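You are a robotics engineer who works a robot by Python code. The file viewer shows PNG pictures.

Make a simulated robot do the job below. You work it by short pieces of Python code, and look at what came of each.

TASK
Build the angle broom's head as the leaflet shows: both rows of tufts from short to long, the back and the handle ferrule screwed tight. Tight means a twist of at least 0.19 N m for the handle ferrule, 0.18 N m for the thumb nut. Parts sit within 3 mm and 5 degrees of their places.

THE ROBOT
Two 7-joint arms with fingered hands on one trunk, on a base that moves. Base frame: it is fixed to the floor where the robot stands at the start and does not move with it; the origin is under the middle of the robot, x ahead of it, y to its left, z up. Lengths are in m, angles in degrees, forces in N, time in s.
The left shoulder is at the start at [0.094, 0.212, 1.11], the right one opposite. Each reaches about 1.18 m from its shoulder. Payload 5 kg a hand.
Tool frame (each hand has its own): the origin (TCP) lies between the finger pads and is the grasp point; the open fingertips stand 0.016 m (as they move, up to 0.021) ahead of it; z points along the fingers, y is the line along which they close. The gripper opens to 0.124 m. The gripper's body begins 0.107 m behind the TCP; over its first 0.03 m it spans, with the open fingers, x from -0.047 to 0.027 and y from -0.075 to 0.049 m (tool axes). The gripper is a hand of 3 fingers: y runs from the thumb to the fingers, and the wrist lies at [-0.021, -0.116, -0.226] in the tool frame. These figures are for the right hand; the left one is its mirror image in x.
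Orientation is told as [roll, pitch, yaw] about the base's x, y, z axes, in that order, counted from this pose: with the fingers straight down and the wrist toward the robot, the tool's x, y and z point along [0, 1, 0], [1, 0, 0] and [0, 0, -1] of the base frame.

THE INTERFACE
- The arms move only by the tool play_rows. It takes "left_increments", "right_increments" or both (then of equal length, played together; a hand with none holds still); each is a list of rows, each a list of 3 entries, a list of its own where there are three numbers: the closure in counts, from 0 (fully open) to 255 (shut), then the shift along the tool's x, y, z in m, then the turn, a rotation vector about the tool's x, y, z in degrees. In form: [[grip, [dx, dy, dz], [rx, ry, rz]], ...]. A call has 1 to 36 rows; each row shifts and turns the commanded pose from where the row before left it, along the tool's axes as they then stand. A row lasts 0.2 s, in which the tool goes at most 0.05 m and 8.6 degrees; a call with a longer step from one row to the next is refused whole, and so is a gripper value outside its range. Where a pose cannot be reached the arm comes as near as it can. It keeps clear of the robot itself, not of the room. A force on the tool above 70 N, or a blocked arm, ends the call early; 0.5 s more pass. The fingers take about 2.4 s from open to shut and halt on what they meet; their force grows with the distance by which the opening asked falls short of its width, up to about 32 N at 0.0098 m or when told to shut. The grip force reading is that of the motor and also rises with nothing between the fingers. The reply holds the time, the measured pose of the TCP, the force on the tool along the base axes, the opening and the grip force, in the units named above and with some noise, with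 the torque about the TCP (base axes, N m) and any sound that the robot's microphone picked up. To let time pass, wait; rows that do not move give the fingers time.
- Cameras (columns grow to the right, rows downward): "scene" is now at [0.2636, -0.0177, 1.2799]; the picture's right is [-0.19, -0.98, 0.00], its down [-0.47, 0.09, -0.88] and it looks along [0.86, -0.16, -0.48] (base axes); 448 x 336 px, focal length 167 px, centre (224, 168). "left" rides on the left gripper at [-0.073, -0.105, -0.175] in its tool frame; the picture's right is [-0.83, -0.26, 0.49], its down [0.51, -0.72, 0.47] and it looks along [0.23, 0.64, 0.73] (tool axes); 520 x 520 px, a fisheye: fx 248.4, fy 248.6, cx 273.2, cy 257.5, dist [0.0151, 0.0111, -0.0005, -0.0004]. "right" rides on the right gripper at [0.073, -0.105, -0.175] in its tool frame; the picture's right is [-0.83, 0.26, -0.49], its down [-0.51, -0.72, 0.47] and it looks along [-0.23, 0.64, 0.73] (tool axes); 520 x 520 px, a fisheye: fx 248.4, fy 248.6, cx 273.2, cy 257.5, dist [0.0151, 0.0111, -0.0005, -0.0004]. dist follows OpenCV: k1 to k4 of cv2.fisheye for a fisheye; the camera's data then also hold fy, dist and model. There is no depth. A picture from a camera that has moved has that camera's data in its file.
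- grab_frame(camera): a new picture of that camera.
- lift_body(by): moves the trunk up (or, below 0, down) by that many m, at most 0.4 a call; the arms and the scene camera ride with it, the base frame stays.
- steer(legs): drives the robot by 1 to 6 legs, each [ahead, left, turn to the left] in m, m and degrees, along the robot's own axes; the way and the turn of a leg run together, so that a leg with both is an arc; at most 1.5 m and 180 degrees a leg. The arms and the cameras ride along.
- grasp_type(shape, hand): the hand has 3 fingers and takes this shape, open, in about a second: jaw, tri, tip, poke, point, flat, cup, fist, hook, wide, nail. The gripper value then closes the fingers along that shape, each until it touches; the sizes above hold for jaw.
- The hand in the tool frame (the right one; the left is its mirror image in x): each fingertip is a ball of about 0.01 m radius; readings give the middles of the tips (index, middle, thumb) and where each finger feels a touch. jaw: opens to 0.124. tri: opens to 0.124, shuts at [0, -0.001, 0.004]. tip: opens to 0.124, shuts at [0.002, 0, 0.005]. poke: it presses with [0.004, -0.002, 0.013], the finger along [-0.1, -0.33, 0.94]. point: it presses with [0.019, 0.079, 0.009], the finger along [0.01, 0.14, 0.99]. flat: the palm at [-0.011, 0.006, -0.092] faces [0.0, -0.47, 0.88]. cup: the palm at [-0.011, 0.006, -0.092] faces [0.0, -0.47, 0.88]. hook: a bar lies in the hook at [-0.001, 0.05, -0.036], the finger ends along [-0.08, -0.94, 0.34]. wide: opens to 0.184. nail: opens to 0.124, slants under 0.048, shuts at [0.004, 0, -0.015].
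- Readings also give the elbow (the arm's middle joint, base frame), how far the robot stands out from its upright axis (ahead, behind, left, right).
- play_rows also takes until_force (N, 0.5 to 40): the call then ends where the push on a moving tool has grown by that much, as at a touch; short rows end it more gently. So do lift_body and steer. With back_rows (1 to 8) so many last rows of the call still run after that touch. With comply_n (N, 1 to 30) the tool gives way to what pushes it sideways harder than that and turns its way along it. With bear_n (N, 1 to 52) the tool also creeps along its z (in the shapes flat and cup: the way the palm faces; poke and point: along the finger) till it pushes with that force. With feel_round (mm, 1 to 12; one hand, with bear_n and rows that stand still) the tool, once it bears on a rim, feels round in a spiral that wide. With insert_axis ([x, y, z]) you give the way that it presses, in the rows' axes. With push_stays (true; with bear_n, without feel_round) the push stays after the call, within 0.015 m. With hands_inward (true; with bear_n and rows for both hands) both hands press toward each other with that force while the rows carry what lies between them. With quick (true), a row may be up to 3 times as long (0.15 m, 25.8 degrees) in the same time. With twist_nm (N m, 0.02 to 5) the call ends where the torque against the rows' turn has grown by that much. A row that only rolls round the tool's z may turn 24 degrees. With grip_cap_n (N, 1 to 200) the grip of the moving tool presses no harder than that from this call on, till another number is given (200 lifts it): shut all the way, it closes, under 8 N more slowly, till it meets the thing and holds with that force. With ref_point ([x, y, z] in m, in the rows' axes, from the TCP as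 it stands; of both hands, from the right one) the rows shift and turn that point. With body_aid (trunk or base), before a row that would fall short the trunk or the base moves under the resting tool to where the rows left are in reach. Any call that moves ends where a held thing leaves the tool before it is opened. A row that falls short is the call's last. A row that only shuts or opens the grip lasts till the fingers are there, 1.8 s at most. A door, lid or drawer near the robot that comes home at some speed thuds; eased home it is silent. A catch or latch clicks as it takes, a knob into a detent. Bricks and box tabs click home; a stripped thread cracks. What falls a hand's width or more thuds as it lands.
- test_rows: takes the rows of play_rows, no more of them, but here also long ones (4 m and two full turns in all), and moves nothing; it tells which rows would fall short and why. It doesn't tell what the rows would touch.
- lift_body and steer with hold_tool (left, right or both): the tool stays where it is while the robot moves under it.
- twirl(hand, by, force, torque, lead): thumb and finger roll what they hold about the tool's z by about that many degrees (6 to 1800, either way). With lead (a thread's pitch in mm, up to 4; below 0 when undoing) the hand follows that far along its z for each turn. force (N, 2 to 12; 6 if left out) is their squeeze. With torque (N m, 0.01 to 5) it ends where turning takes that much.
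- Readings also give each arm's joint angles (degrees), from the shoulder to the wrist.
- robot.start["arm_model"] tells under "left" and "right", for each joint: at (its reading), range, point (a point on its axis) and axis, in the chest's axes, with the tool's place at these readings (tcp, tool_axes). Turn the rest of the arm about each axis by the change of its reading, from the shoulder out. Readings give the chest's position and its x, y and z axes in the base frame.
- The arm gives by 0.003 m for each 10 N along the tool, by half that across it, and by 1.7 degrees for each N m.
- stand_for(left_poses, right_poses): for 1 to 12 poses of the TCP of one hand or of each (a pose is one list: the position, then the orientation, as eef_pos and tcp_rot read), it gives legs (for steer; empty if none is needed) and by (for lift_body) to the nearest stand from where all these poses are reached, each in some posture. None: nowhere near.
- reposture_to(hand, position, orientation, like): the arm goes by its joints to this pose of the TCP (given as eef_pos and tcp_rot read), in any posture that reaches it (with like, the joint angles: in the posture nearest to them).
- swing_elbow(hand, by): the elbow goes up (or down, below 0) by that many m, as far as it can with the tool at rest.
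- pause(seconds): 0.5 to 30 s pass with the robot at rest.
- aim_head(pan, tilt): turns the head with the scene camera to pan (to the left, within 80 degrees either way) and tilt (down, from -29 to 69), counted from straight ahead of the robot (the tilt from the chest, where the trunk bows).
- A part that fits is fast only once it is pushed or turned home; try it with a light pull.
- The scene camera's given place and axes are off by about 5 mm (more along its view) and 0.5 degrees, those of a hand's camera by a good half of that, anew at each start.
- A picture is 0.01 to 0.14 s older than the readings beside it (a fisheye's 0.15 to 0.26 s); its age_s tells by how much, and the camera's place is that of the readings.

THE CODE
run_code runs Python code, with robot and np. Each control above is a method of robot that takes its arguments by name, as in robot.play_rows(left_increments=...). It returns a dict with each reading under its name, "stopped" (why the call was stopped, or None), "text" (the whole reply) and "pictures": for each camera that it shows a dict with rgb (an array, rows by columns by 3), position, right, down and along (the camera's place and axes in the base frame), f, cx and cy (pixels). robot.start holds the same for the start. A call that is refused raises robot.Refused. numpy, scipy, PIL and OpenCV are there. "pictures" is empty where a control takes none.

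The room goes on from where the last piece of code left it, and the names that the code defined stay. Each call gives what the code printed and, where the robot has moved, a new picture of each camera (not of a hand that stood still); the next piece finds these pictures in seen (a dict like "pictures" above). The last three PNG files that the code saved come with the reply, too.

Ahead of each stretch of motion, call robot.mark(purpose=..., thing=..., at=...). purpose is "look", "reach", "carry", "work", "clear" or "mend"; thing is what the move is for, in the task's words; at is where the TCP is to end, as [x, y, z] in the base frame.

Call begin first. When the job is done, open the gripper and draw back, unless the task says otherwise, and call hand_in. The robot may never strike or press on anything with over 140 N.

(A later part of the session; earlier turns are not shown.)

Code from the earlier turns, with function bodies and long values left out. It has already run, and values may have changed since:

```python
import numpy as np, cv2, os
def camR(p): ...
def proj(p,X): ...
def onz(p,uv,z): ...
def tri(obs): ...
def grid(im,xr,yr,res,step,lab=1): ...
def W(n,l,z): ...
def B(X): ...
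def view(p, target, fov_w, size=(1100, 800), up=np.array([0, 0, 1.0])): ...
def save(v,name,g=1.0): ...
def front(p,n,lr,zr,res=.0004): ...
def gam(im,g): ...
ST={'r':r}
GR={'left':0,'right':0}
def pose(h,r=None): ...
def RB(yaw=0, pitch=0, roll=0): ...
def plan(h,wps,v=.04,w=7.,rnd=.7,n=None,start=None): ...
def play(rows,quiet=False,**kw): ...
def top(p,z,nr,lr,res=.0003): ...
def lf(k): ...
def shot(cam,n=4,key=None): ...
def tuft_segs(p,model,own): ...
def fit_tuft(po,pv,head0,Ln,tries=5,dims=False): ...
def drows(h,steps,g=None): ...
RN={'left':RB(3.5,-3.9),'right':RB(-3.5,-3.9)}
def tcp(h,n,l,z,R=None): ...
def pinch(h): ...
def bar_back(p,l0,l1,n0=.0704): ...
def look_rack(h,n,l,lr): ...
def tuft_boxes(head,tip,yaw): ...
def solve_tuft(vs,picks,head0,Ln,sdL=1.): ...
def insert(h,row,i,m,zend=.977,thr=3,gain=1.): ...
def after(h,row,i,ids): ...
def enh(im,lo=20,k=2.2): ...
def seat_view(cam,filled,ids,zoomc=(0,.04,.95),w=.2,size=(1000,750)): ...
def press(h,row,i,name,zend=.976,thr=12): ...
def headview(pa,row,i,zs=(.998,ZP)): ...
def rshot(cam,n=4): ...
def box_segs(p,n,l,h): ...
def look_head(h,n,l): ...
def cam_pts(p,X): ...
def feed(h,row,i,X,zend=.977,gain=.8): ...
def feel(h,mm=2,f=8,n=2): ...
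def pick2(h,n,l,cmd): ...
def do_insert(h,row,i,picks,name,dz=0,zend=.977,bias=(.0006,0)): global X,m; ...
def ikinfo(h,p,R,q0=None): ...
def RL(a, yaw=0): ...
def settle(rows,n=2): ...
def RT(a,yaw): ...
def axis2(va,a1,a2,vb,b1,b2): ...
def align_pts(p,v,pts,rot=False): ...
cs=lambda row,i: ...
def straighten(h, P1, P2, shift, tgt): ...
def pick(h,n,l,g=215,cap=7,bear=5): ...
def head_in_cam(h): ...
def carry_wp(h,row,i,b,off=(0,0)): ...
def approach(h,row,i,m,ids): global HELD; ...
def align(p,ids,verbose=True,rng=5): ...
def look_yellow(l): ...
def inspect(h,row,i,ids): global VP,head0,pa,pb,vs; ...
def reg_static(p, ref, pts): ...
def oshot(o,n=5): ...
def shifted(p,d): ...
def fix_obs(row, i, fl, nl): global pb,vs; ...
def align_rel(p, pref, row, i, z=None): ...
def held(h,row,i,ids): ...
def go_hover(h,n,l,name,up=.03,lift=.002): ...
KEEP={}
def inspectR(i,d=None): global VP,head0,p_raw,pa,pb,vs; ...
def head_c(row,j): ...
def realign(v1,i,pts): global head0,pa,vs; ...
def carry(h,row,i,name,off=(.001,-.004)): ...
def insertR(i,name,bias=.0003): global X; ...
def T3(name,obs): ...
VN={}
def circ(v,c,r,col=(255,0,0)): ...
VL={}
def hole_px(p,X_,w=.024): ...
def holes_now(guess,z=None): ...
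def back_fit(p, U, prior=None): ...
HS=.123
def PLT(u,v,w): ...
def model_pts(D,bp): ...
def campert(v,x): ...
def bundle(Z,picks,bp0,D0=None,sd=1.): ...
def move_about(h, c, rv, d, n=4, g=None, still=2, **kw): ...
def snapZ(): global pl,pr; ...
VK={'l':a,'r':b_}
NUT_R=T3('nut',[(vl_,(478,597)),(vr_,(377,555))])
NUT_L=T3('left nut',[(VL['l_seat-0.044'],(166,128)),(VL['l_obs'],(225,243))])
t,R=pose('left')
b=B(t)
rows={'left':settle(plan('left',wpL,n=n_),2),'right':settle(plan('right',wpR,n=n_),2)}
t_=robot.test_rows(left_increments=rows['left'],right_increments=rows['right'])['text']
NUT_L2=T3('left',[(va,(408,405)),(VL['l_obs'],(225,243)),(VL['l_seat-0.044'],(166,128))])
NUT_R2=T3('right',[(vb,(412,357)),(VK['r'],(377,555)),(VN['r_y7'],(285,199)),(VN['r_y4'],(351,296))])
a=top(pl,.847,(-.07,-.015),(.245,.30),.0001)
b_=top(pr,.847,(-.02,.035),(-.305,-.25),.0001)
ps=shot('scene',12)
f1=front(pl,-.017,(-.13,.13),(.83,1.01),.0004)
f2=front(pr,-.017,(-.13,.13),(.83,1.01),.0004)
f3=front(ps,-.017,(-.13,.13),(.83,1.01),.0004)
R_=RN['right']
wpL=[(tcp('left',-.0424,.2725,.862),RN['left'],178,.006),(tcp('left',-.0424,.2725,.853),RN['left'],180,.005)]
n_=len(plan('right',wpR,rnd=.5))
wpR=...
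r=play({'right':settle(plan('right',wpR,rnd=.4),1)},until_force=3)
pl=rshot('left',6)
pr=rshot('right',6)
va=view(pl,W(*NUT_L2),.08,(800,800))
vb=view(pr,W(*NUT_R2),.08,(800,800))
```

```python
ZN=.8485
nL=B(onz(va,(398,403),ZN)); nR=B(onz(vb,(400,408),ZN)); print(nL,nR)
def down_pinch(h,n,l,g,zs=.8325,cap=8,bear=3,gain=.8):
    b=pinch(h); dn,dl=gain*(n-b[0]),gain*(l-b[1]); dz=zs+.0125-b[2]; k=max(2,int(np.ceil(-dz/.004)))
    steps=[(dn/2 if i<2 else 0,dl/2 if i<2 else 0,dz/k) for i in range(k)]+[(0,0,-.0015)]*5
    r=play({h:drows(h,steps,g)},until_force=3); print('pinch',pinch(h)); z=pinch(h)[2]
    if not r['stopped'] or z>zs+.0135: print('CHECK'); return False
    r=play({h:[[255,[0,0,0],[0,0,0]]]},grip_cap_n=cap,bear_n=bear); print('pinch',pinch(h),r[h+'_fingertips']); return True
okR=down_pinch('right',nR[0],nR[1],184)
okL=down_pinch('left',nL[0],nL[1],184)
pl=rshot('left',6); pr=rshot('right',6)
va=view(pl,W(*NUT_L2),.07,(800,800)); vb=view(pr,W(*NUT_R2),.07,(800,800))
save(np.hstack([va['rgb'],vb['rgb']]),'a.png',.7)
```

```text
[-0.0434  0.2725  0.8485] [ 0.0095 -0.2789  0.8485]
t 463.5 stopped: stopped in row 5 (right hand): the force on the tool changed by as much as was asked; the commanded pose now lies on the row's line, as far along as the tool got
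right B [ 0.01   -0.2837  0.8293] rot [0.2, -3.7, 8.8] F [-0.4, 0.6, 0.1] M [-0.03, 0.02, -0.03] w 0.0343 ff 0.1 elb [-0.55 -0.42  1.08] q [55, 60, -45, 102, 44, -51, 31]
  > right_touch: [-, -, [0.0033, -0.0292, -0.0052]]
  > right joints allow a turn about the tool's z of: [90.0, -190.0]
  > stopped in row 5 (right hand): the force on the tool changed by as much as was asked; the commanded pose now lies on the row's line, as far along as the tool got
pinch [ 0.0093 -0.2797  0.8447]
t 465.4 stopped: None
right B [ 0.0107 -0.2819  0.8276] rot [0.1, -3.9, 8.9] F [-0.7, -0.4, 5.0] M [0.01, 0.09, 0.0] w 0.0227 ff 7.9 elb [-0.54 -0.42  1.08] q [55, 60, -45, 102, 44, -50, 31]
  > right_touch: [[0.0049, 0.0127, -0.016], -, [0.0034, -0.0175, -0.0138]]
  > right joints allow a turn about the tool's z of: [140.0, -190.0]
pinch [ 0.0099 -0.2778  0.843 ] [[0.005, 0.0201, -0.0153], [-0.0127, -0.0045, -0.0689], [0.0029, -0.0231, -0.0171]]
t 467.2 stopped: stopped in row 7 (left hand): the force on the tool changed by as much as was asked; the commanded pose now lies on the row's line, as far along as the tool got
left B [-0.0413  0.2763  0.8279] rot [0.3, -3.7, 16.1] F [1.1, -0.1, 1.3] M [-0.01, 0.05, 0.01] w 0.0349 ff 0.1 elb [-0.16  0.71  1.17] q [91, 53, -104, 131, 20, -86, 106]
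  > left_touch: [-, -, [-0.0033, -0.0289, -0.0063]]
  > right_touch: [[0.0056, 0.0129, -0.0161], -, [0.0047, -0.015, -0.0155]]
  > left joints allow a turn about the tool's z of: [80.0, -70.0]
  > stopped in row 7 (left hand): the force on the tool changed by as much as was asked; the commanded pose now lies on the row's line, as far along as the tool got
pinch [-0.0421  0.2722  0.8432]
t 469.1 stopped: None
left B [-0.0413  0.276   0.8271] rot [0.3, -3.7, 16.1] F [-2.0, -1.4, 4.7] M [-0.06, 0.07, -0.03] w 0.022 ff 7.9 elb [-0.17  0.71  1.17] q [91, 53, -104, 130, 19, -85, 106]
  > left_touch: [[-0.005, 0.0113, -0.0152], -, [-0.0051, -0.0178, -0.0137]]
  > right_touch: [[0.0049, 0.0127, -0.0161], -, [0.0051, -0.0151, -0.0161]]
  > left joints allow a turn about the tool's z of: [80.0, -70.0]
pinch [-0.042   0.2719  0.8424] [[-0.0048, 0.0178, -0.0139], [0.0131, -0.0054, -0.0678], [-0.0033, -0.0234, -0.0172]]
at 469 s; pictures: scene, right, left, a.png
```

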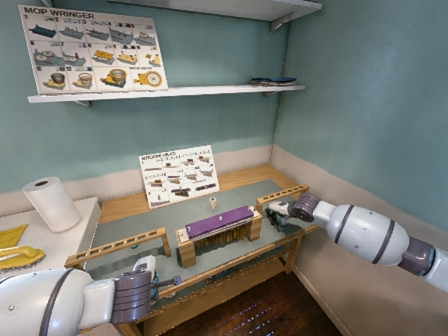

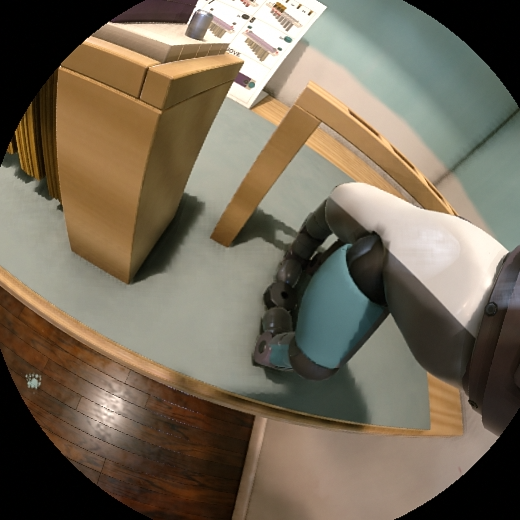

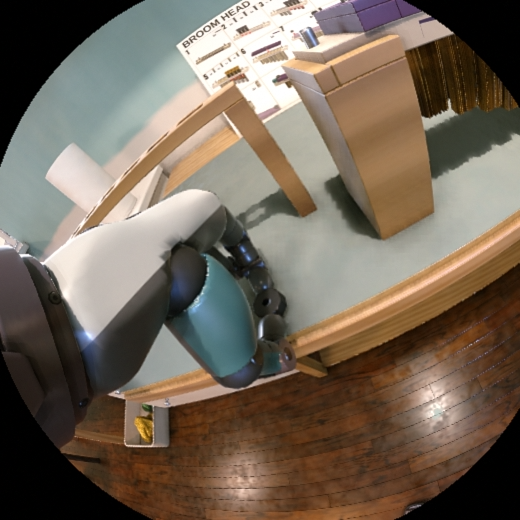

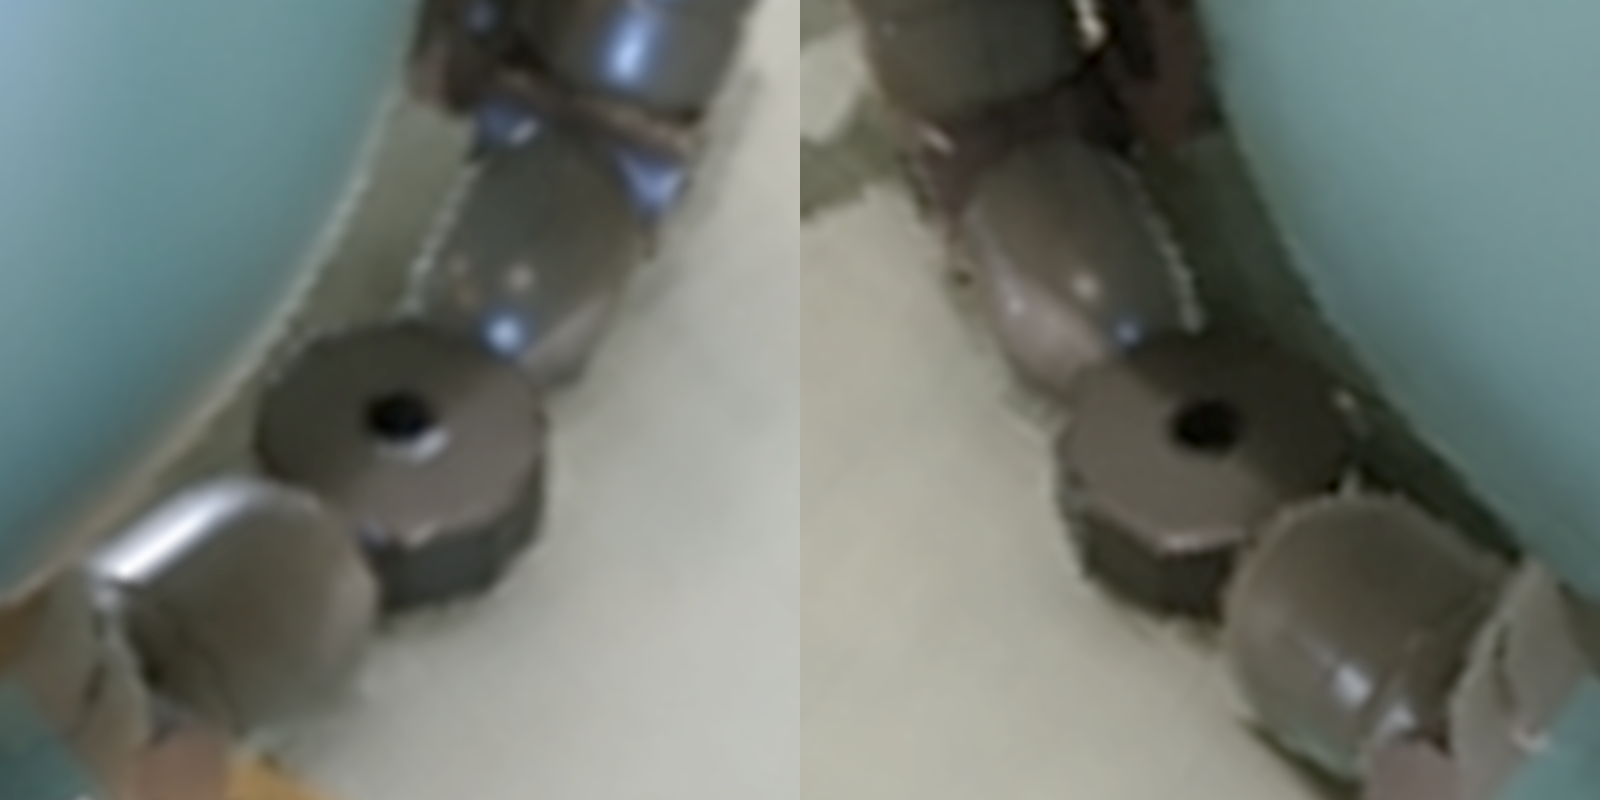

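```python
NUTC={}
NUTC['left']=cam_pts(pl,[onz(va,(400,417),ZN)])[0]; NUTC['right']=cam_pts(pr,[onz(vb,(408,424),ZN)])[0]
for h,p_ in (('left',pl),('right',pr)): print(h,B(p_['position']+camR(p_)@NUTC[h])-pinch(h))
STUD={'left':B(PLT(HS,0,.0297)),'right':B(PLT(-HS,0,.0297))}; print(STUD)
robot.mark(purpose='carry',thing='the thumb nuts',at=tcp('right',STUD['right'][0],STUD['right'][1],1.012).tolist())
R_=RN['right']; L_=RN['left']
wpR=[(tcp('right',.0,-.278,.8465),R_,255,.008),(tcp('right',-.045,-.278,.856),R_,255,.014),(tcp('right',-.052,-.272,.90),R_,255,.016),(tcp('right',-.05,-.255,1.02),R_,255,.02),(tcp('right',-.008,-.145,1.04),R_,255,.02),(tcp('right',.002,-.126,1.035),R_,255,.012),(tcp('right',.002,-.126,1.021),R_,255,.008)]
wpL=[(tcp('left',-.042,.272,.853),L_,255,.006),(tcp('left',-.046,.27,.90),L_,255,.014),(tcp('left',-.045,.255,1.02),L_,255,.02),(tcp('left',-.005,.143,1.04),L_,255,.02),(tcp('left',.0035,.123,1.035),L_,255,.012),(tcp('left',.0035,.123,1.021),L_,255,.008)]
n_=max(len(plan('right',wpR)),len(plan('left',wpL)))
rows={'left':settle(plan('left',wpL,n=n_),2),'right':settle(plan('right',wpR,n=n_),2)}
t_=robot.test_rows(left_increments=rows['left'],right_increments=rows['right'])['text']; print(n_,t_)
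if t_.startswith('every'):
    r=play(rows)
    pl=rshot('left',8); pr=rshot('right',8)
    ZZ={}
    for h,p_ in (('l',pl),('r',pr)):
        for s_,sg in (('L',1),('R',-1)): ZZ[h+s_]=view(p_,PLT(sg*.133,0,.022),.085,(800,800))
    save(np.hstack([ZZ['lL']['rgb'],ZZ['rL']['rgb']]),'a.png',.7); save(np.hstack([ZZ['lR']['rgb'],ZZ['rR']['rgb']]),'b.png',.7)
```

```text
left [-0.0026 -0.0005  0.0061]
right [-0.0017 -0.0004  0.0051]
{'left': array([0.0026, 0.123 , 1.0019]), 'right': array([ 0.001 , -0.123 ,  1.0019])}
26 every row is in reach
left fingertips at the last pose, as now bent (base frame): [[0.812, -0.189, 1.02], [0.781, -0.18, 1.071], [0.771, -0.199, 1.019]]
right fingertips at the last pose, as now bent (base frame): [[0.867, -0.434, 1.02], [0.844, -0.456, 1.074], [0.825, -0.443, 1.019]]
t 474.9 stopped: None
left B [0.0034 0.1276 1.0031] rot [0.1, -4.3, 15.6] F [0.8, 0.3, -0.4] M [-0.01, -0.05, 0.03] w 0.0216 ff 7.1 elb [-0.08  0.58  1.23] q [105, 36, -92, 125, 42, -99, 102]
right B [ 0.0034 -0.1299  1.0039] rot [0.1, -4.0, 8.8] F [0.7, -0.3, -0.9] M [0.0, 0.02, 0.0] w 0.0198 ff 8.0 elb [-0.46 -0.4   1.1 ] q [68, 53, -45, 121, 43, -78, 44]
  > left_touch: [[-0.0037, 0.0121, -0.0144], -, [-0.0058, -0.015, -0.0171]]
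  > right_touch: [[0.0037, 0.0111, -0.0146], -, [0.0051, -0.0137, -0.0153]]
  > left joints allow a turn about the tool's z of: [260.0, -70.0]
  > right joints allow a turn about the tool's z of: [120.0, -220.0]
at 475 s; pictures: scene, right, left, a.png, b.png
```

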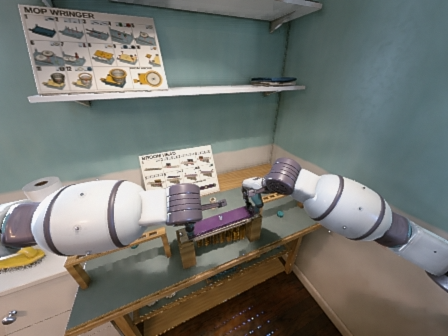

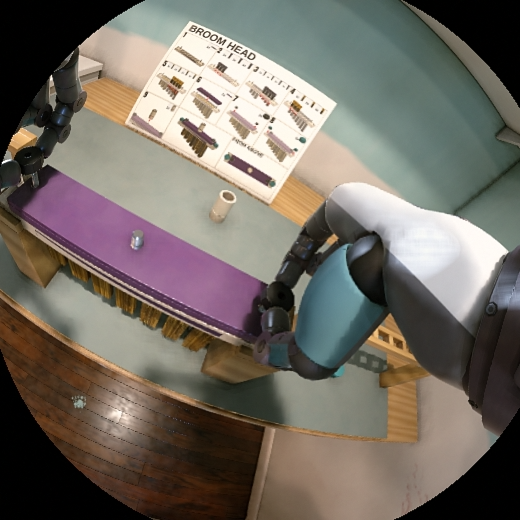

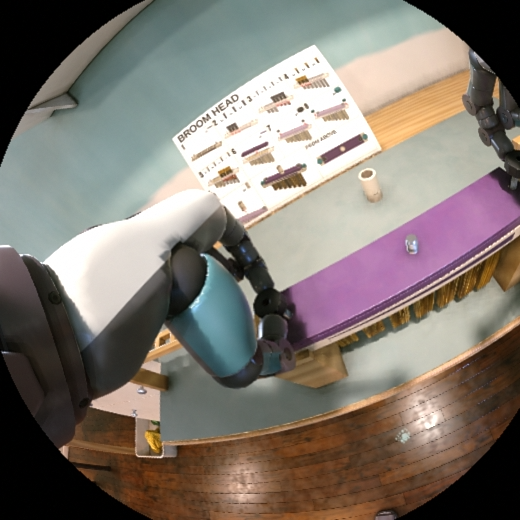

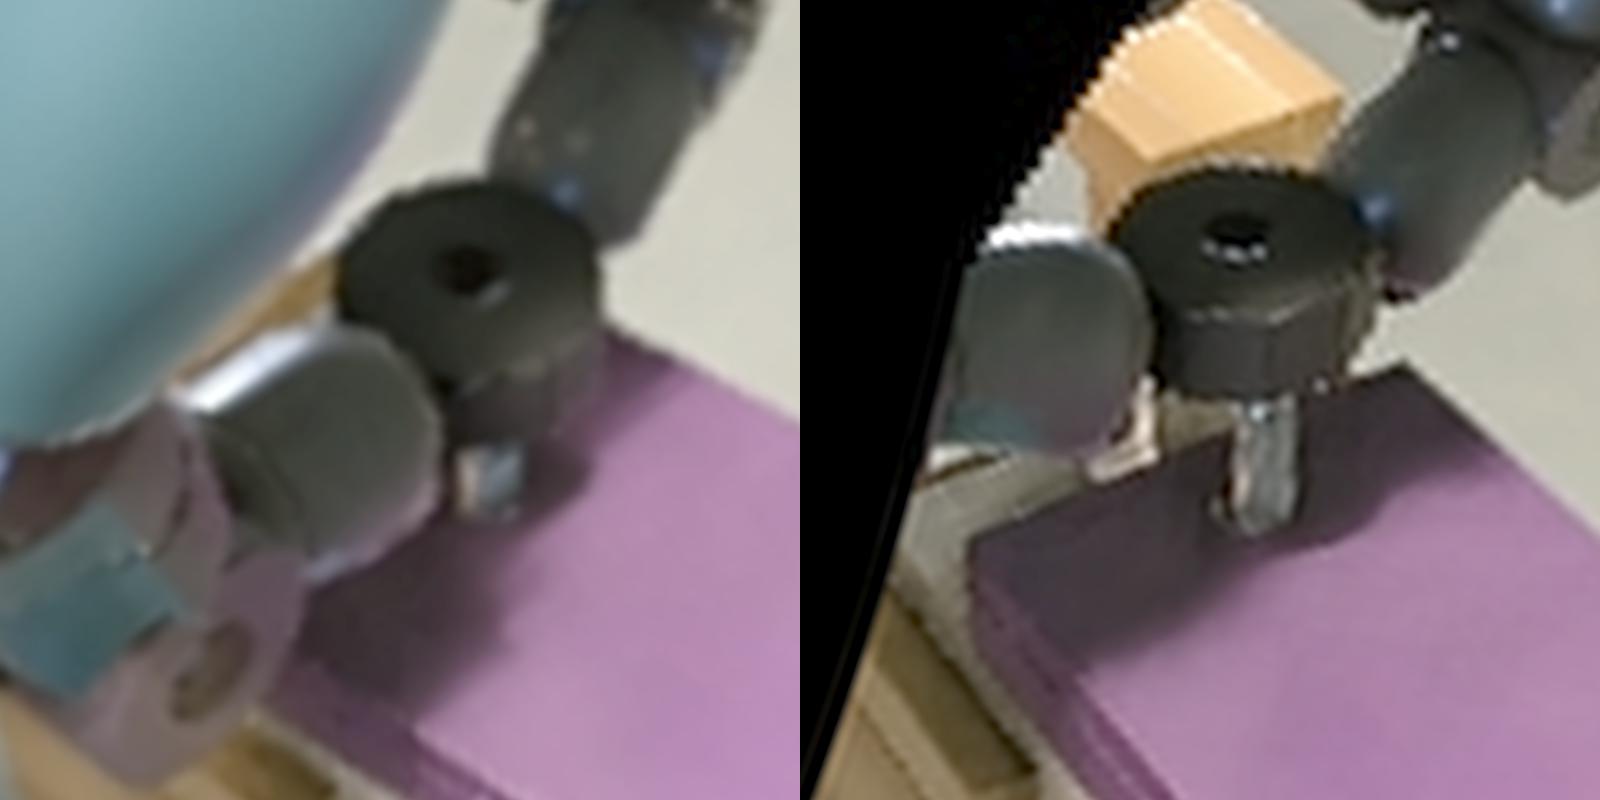

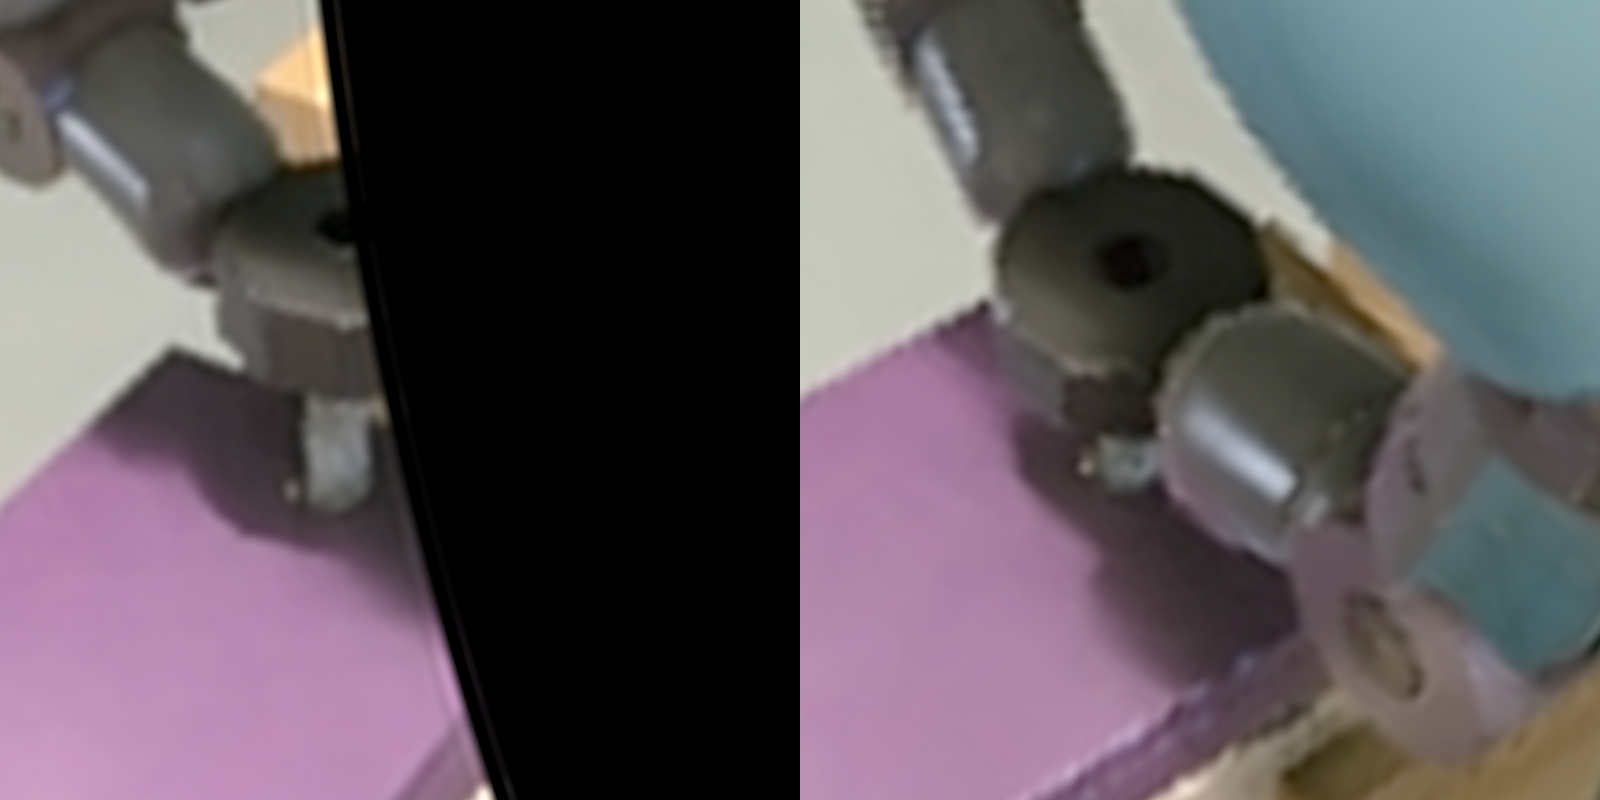

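```python
ZK=.9878
def nut_off(h,views,holes,bases):
    S=W(STUD[h][0],STUD[h][1],ZK); obs=[]
    for v,hu,bu in zip(views,holes,bases):
        d=onz(v,bu,ZK)-S; print(' cam offset',(B(d+W(0,0,0))*1000).round(1)); obs.append((dict(v,position=v['position']-d),hu))
    X_,e=tri(obs); print(h,'tri',((B(X_)-B(S))*1000).round(1),e,'pinch z',pinch(h)[2])
    for dz in (.004,.0055,.007):
        print('  top at pinch +',dz,[((B(onz(v,u,pinch(h)[2]+dz))-B(S))[:2]*1000).round(1).tolist() for v,u in obs])
    t,R=pose(h); tp=np.array(ST['r'][h+'_fingertips']); mid=B(t+R@(tp[0]+tp[2])/2); print('  tips middle',mid,'own ray',[B(onz(views[0],holes[0],pinch(h)[2]+dz)).round(4).tolist() for dz in (.004,.0055,.007)])
nut_off('left',[ZZ['lL'],ZZ['rL']],[(465,268),(438,236)],[(487,497),(463,516)])
nut_off('right',[ZZ['rR'],ZZ['lR']],[(330,262),(340,229)],[(329,469),(338,493)])
for h,p_ in (('left',pl),('right',pr)):
    X_=p_['position']+camR(p_)@NUTC[h]; print(h,proj(ZZ[h[0]+h[0].upper()],X_))
```

```text
cam offset [-0.9 -2.2  0. ]
 cam offset [-0.3 -3.1  0. ]
left tri [-0.9  3.5 34.4] [[-2.2, 3.7], [2.9, -3.0]] pinch z 1.0184496660047773
  top at pinch + 0.004 [[-0.6, 3.5], [-1.6, 2.9]]
  top at pinch + 0.0055 [[-1.7, 2.7], [-2.8, 1.1]]
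  top at pinch + 0.007 [[-2.8, 2.0], [-3.9, -0.6]]
  tips middle [-0.0004  0.1233  1.0184] own ray [[0.0011, 0.1242, 1.0224], [-0.0001, 0.1235, 1.0239], [-0.0012, 0.1227, 1.0254]]
 cam offset [ 0.9 -1.3  0. ]
 cam offset [ 1.6 -0.1  0. ]
right tri [-0.8 -0.4 34. ] [[-1.7, -3.3], [2.4, 2.6]] pinch z 1.0192694272829372
  top at pinch + 0.004 [[-2.4, 0.4], [-1.5, 1.1]]
  top at pinch + 0.0055 [[-3.6, 1.2], [-2.7, 2.9]]
  top at pinch + 0.007 [[-4.7, 1.9], [-3.8, 4.6]]
  tips middle [ 0.0002 -0.125   1.019 ] own ray [[-0.0005, -0.1238, 1.0233], [-0.0016, -0.1231, 1.0248], [-0.0027, -0.1223, 1.0263]]
left [467.7154 267.5145]
right [342.5218 233.9618]
at 475 s; pictures: none, as the robot has not moved
```

```python
def snapN(w=.07):
    global pl,pr
    pl=rshot('left',8); pr=rshot('right',8)
    for h,p_ in (('l',pl),('r',pr)):
        for s_,sg in (('L',1),('R',-1)): ZZ[h+s_]=view(p_,PLT(sg*.125,0,.027),w,(800,800))
    save(np.hstack([ZZ['lL']['rgb'],ZZ['rL']['rgb']]),'a.png',.7); save(np.hstack([ZZ['lR']['rgb'],ZZ['rR']['rgb']]),'b.png',.7)
r=play({'left':settle(drows('left',[(.0007,-.0013,-.0008),(.0006,-.0012,-.0012)]),2),'right':settle(drows('right',[(.0007,0,-.0008),(.0006,0,-.0012)]),2)})
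snapN()
```

```text
t 475.8 stopped: None
left B [0.0039 0.1245 1.0021] rot [0.1, -4.3, 15.6] F [0.1, -1.4, -0.2] M [-0.02, -0.01, -0.01] w 0.0216 ff 7.5 elb [-0.07  0.58  1.24] q [105, 35, -92, 124, 41, -98, 102]
right B [ 0.0045 -0.1316  1.0035] rot [0.1, -4.0, 8.8] F [0.2, -0.3, 0.0] M [0.01, 0.0, 0.0] w 0.0198 ff 8.3 elb [-0.46 -0.4   1.09] q [68, 53, -45, 120, 43, -78, 44]
  > left_touch: [[-0.0046, 0.012, -0.0145], -, [-0.006, -0.0153, -0.0165]]
  > right_touch: [[0.0038, 0.0116, -0.0158], -, [0.0048, -0.0145, -0.0159]]
  > left joints allow a turn about the tool's z of: [260.0, -70.0]
  > right joints allow a turn about the tool's z of: [120.0, -220.0]
at 476 s; pictures: scene, a.png, b.png
```

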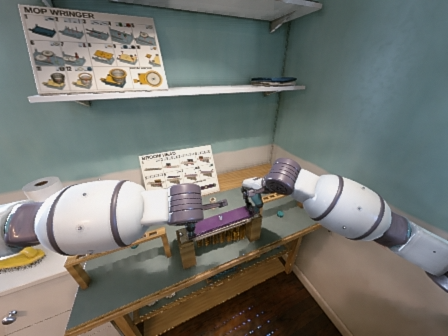

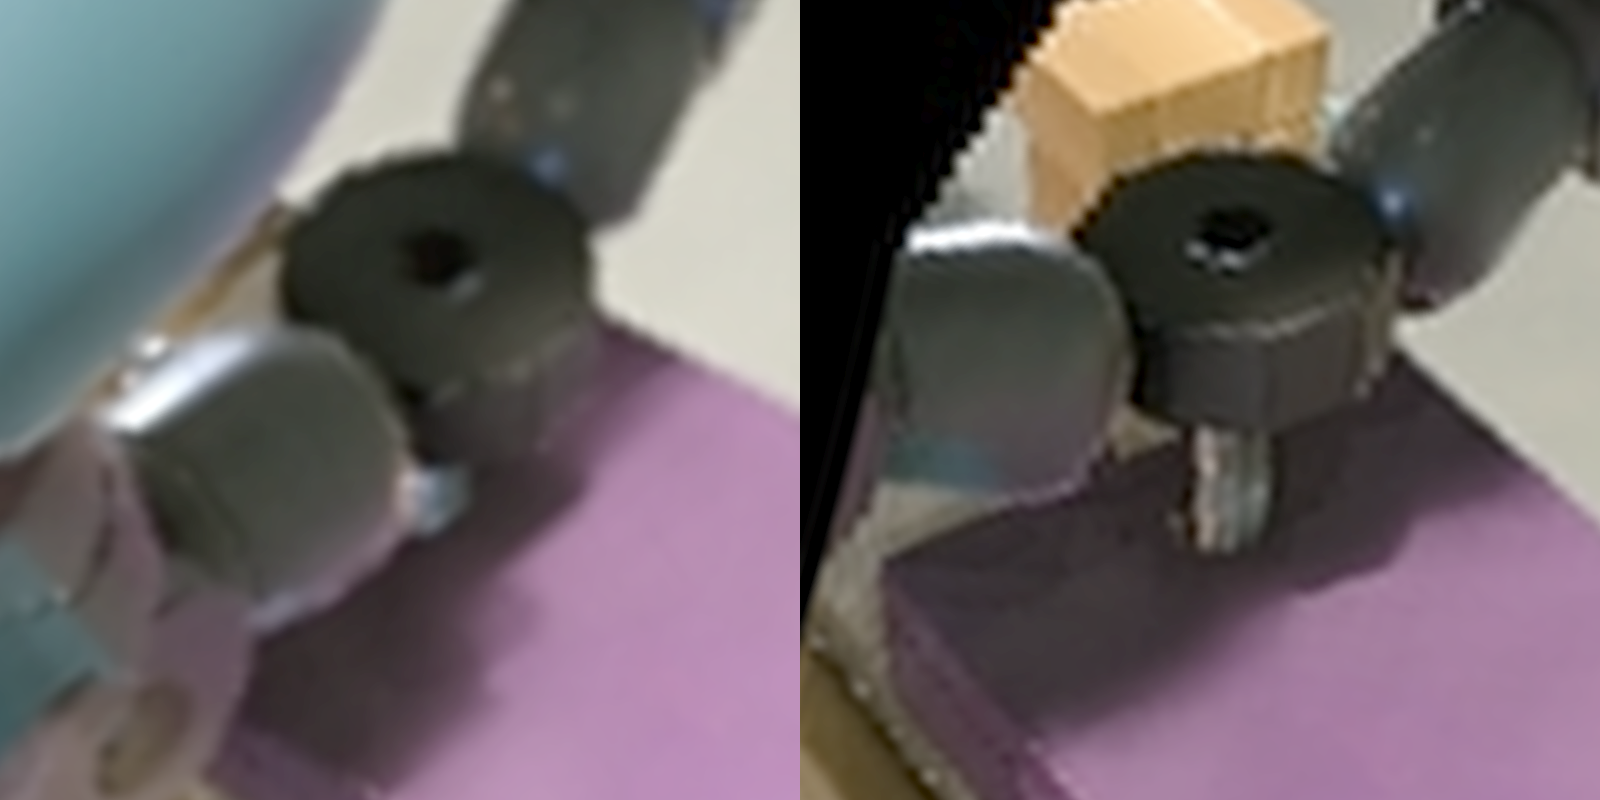

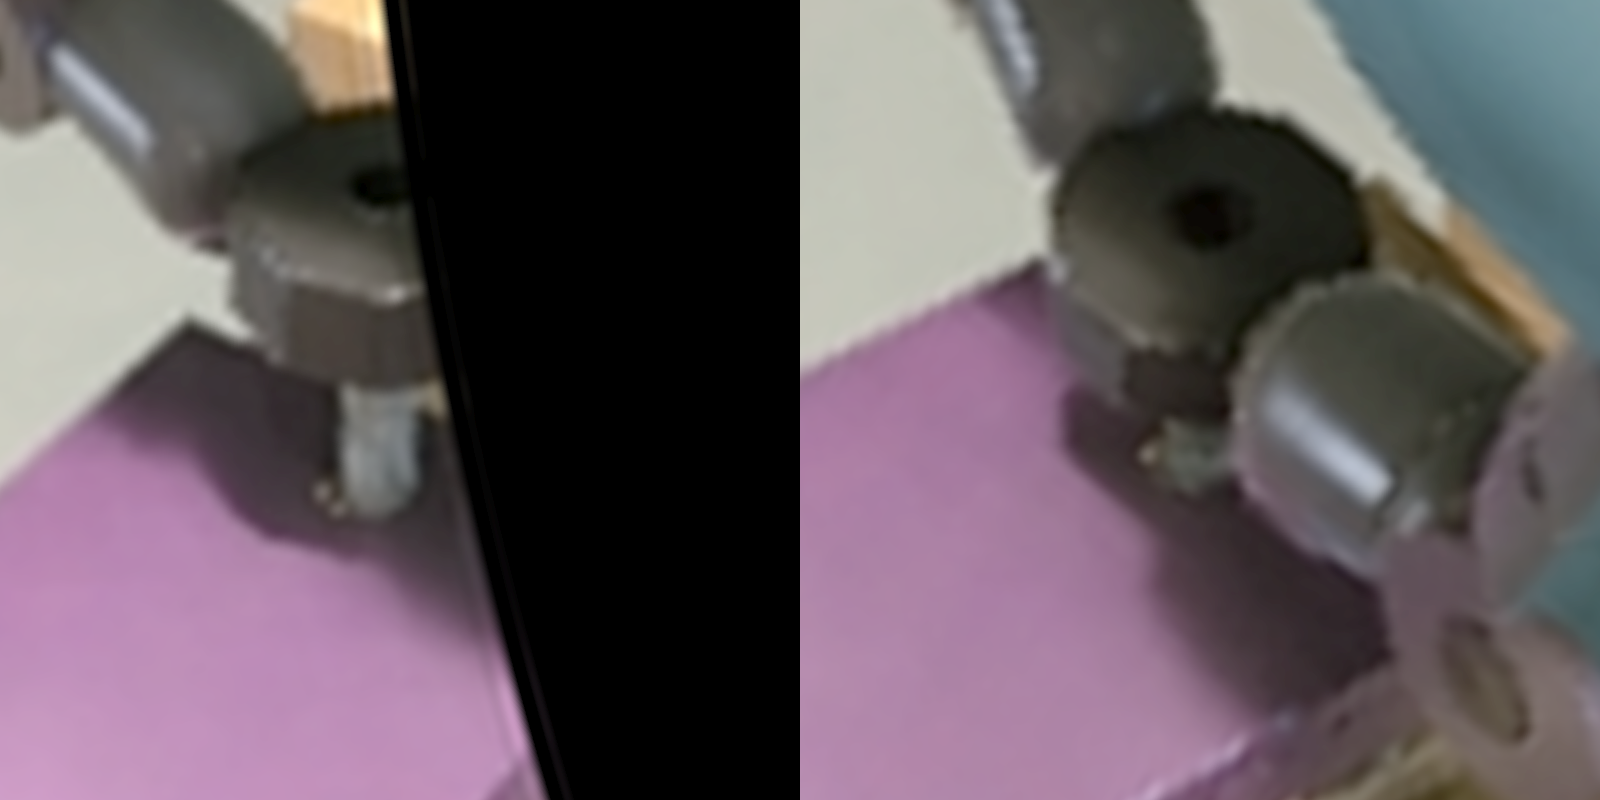

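```python
nut_off('left',[ZZ['lL'],ZZ['rL']],[(437,259),(429,229)],[(429,503),(428,530)])
nut_off('right',[ZZ['rR'],ZZ['lR']],[(409,215),(388,187)],[(398,466),(380,497)])
```

```text
cam offset [-0.8 -1.8  0. ]
 cam offset [-0.2 -2.9  0. ]
left tri [-0.3 -0.5 33.4] [[-1.1, 2.0], [1.5, -1.6]] pinch z 1.0174496660047772
  top at pinch + 0.004 [[-0.2, -0.6], [-0.7, -0.9]]
  top at pinch + 0.0055 [[-1.4, -1.3], [-1.8, -2.6]]
  top at pinch + 0.007 [[-2.5, -2.1], [-3.0, -4.4]]
  tips middle [0.0002 0.1202 1.0174] own ray [[0.0015, 0.1207, 1.0214], [0.0004, 0.1199, 1.0229], [-0.0007, 0.1192, 1.0244]]
 cam offset [ 1.1 -2.5  0. ]
 cam offset [ 1.5 -1.1  0. ]
right tri [-0.4 -0.8 33.9] [[0.0, 0.1], [-0.1, -0.1]] pinch z 1.0188694272829373
  top at pinch + 0.004 [[-1.3, -0.2], [-1.3, 0.5]]
  top at pinch + 0.0055 [[-2.4, 0.5], [-2.4, 2.3]]
  top at pinch + 0.007 [[-3.6, 1.3], [-3.5, 4.0]]
  tips middle [ 0.0013 -0.1268  1.0186] own ray [[0.0009, -0.1258, 1.0229], [-0.0002, -0.125, 1.0244], [-0.0014, -0.1243, 1.0259]]
at 476 s; pictures: none, as the robot has not moved
```

```python
robot.mark(purpose='work',thing='the left thumb nut',at=tcp('left',STUD['left'][0],STUD['left'][1],1.0).tolist())
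r=play({'left':drows('left',[(.0005,.0003,-.001)]+[(0,0,-.0015)]*8)},until_force=2); print(pinch('left'))
snapN()
```

```text
t 478.0 stopped: None
left B [0.0045 0.1259 0.9883] rot [0.1, -4.3, 15.6] F [0.1, -0.4, -0.6] M [0.01, 0.01, 0.01] w 0.0213 ff 8.2 elb [-0.08  0.58  1.23] q [104, 35, -93, 124, 40, -98, 103]
  > left_touch: [[-0.0045, 0.012, -0.0145], -, [-0.0057, -0.0143, -0.0154]]
  > right_touch: [[0.0045, 0.0111, -0.0148], -, [0.0035, -0.0138, -0.0162]]
  > left joints allow a turn about the tool's z of: [260.0, -70.0]
[0.0036 0.1218 1.0036]
at 478 s; pictures: scene, left, a.png, b.png
```

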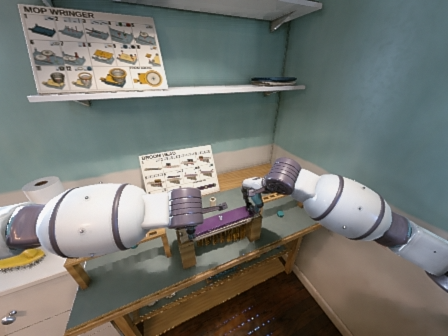

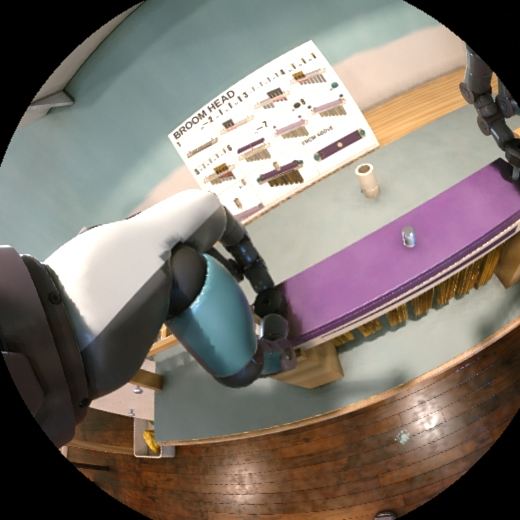

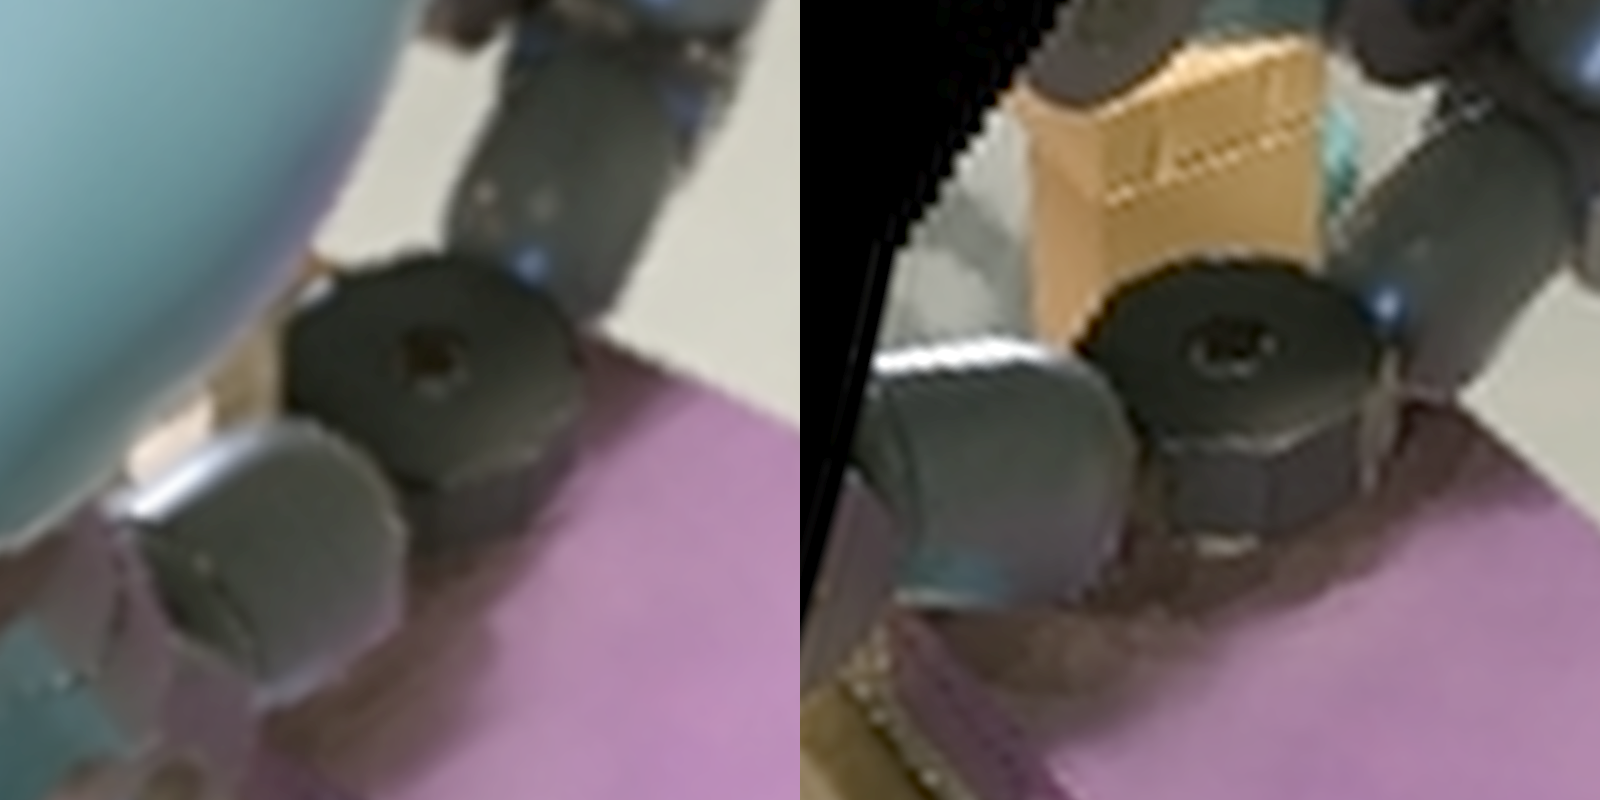

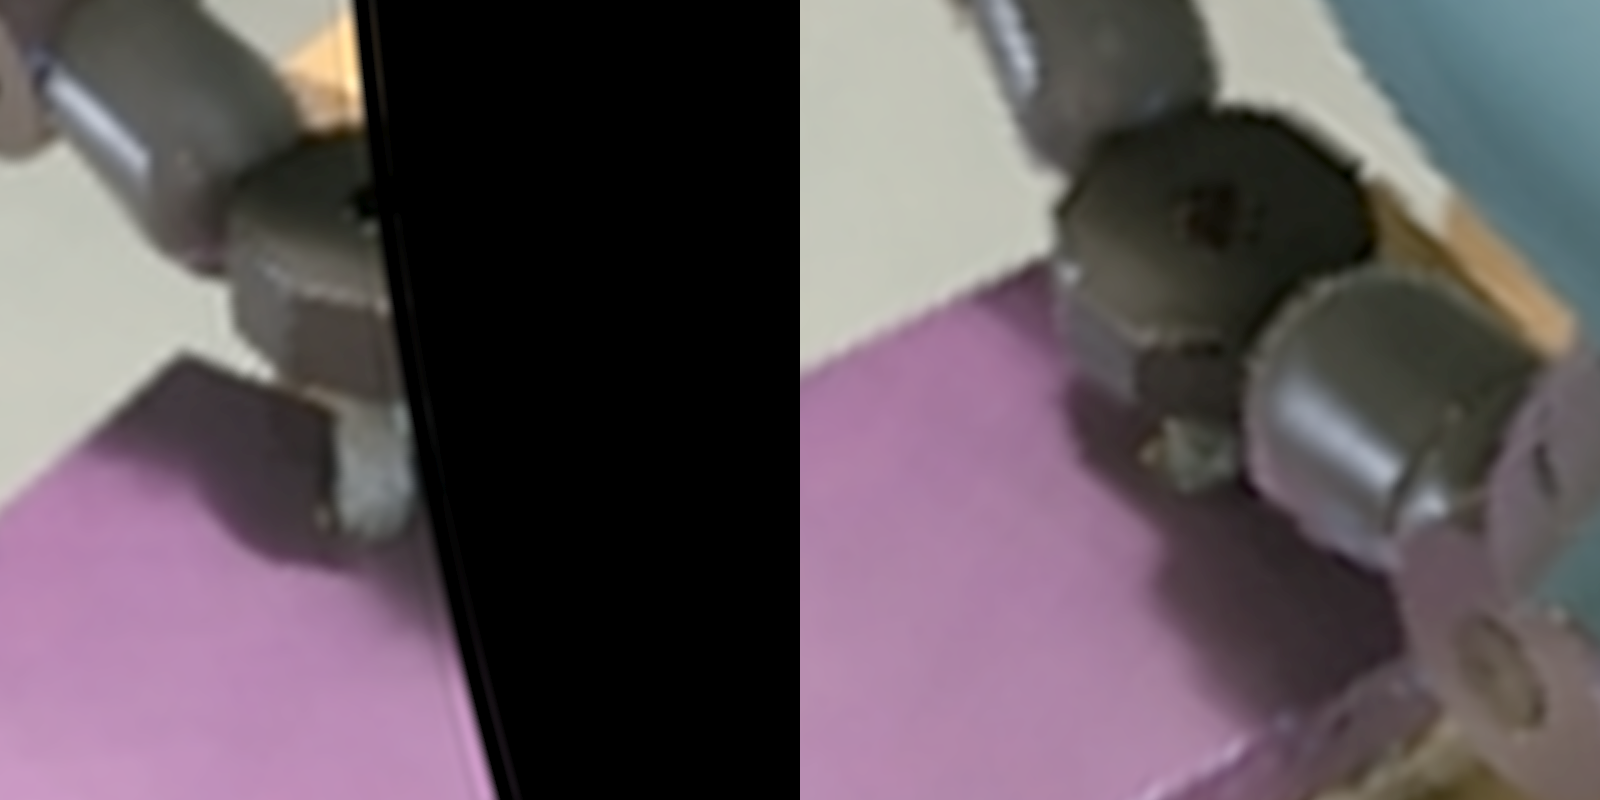

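```python
r=play({'left':drows('left',[(0,0,-.001)]*7)},until_force=2); print(pinch('left'))
robot.mark(purpose='work',thing='the right thumb nut',at=tcp('right',STUD['right'][0],STUD['right'][1],1.0).tolist())
r=play({'right':drows('right',[(.0004,.0005,-.001)]+[(0,0,-.002)]*6+[(0,0,-.001)]*9)},until_force=2); print(pinch('right'))
snapN()
```

```text
t 479.0 stopped: stopped in row 2 (left hand): the force on the tool changed by as much as was asked; the commanded pose now lies on the row's line, as far along as the tool got
left B [0.0036 0.1265 0.9882] rot [0.1, -4.1, 15.6] F [0.1, 0.0, 0.5] M [-0.04, 0.05, -0.01] w 0.0213 ff 8.4 elb [-0.08  0.58  1.23] q [104, 36, -93, 124, 40, -98, 102]
  > left_touch: [[-0.0039, 0.0129, -0.0148], -, [-0.0061, -0.0138, -0.016]]
  > right_touch: [[0.0044, 0.0105, -0.0157], -, [0.0045, -0.0138, -0.0158]]
  > left joints allow a turn about the tool's z of: [260.0, -70.0]
  > stopped in row 2 (left hand): the force on the tool changed by as much as was asked; the commanded pose now lies on the row's line, as far along as the tool got
[0.0028 0.1224 1.0036]
t 481.5 stopped: stopped in row 10 (right hand): the force on the tool changed by as much as was asked; the commanded pose now lies on the row's line, as far along as the tool got
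right B [ 0.0069 -0.1302  0.9897] rot [0.1, -3.9, 9.0] F [-0.3, 0.2, -1.1] M [-0.02, 0.06, 0.02] w 0.0192 ff 8.3 elb [-0.47 -0.4   1.09] q [67, 53, -45, 120, 42, -77, 44]
  > left_touch: [[-0.0035, 0.0127, -0.0144], -, [-0.006, -0.0132, -0.016]]
  > right_touch: [[0.0031, 0.0111, -0.0152], -, [0.0034, -0.0138, -0.0156]]
  > right joints allow a turn about the tool's z of: [120.0, -220.0]
  > stopped in row 10 (right hand): the force on the tool changed by as much as was asked; the commanded pose now lies on the row's line, as far along as the tool got
[ 0.0061 -0.1262  1.0051]
at 482 s; pictures: scene, right, a.png, b.png
```

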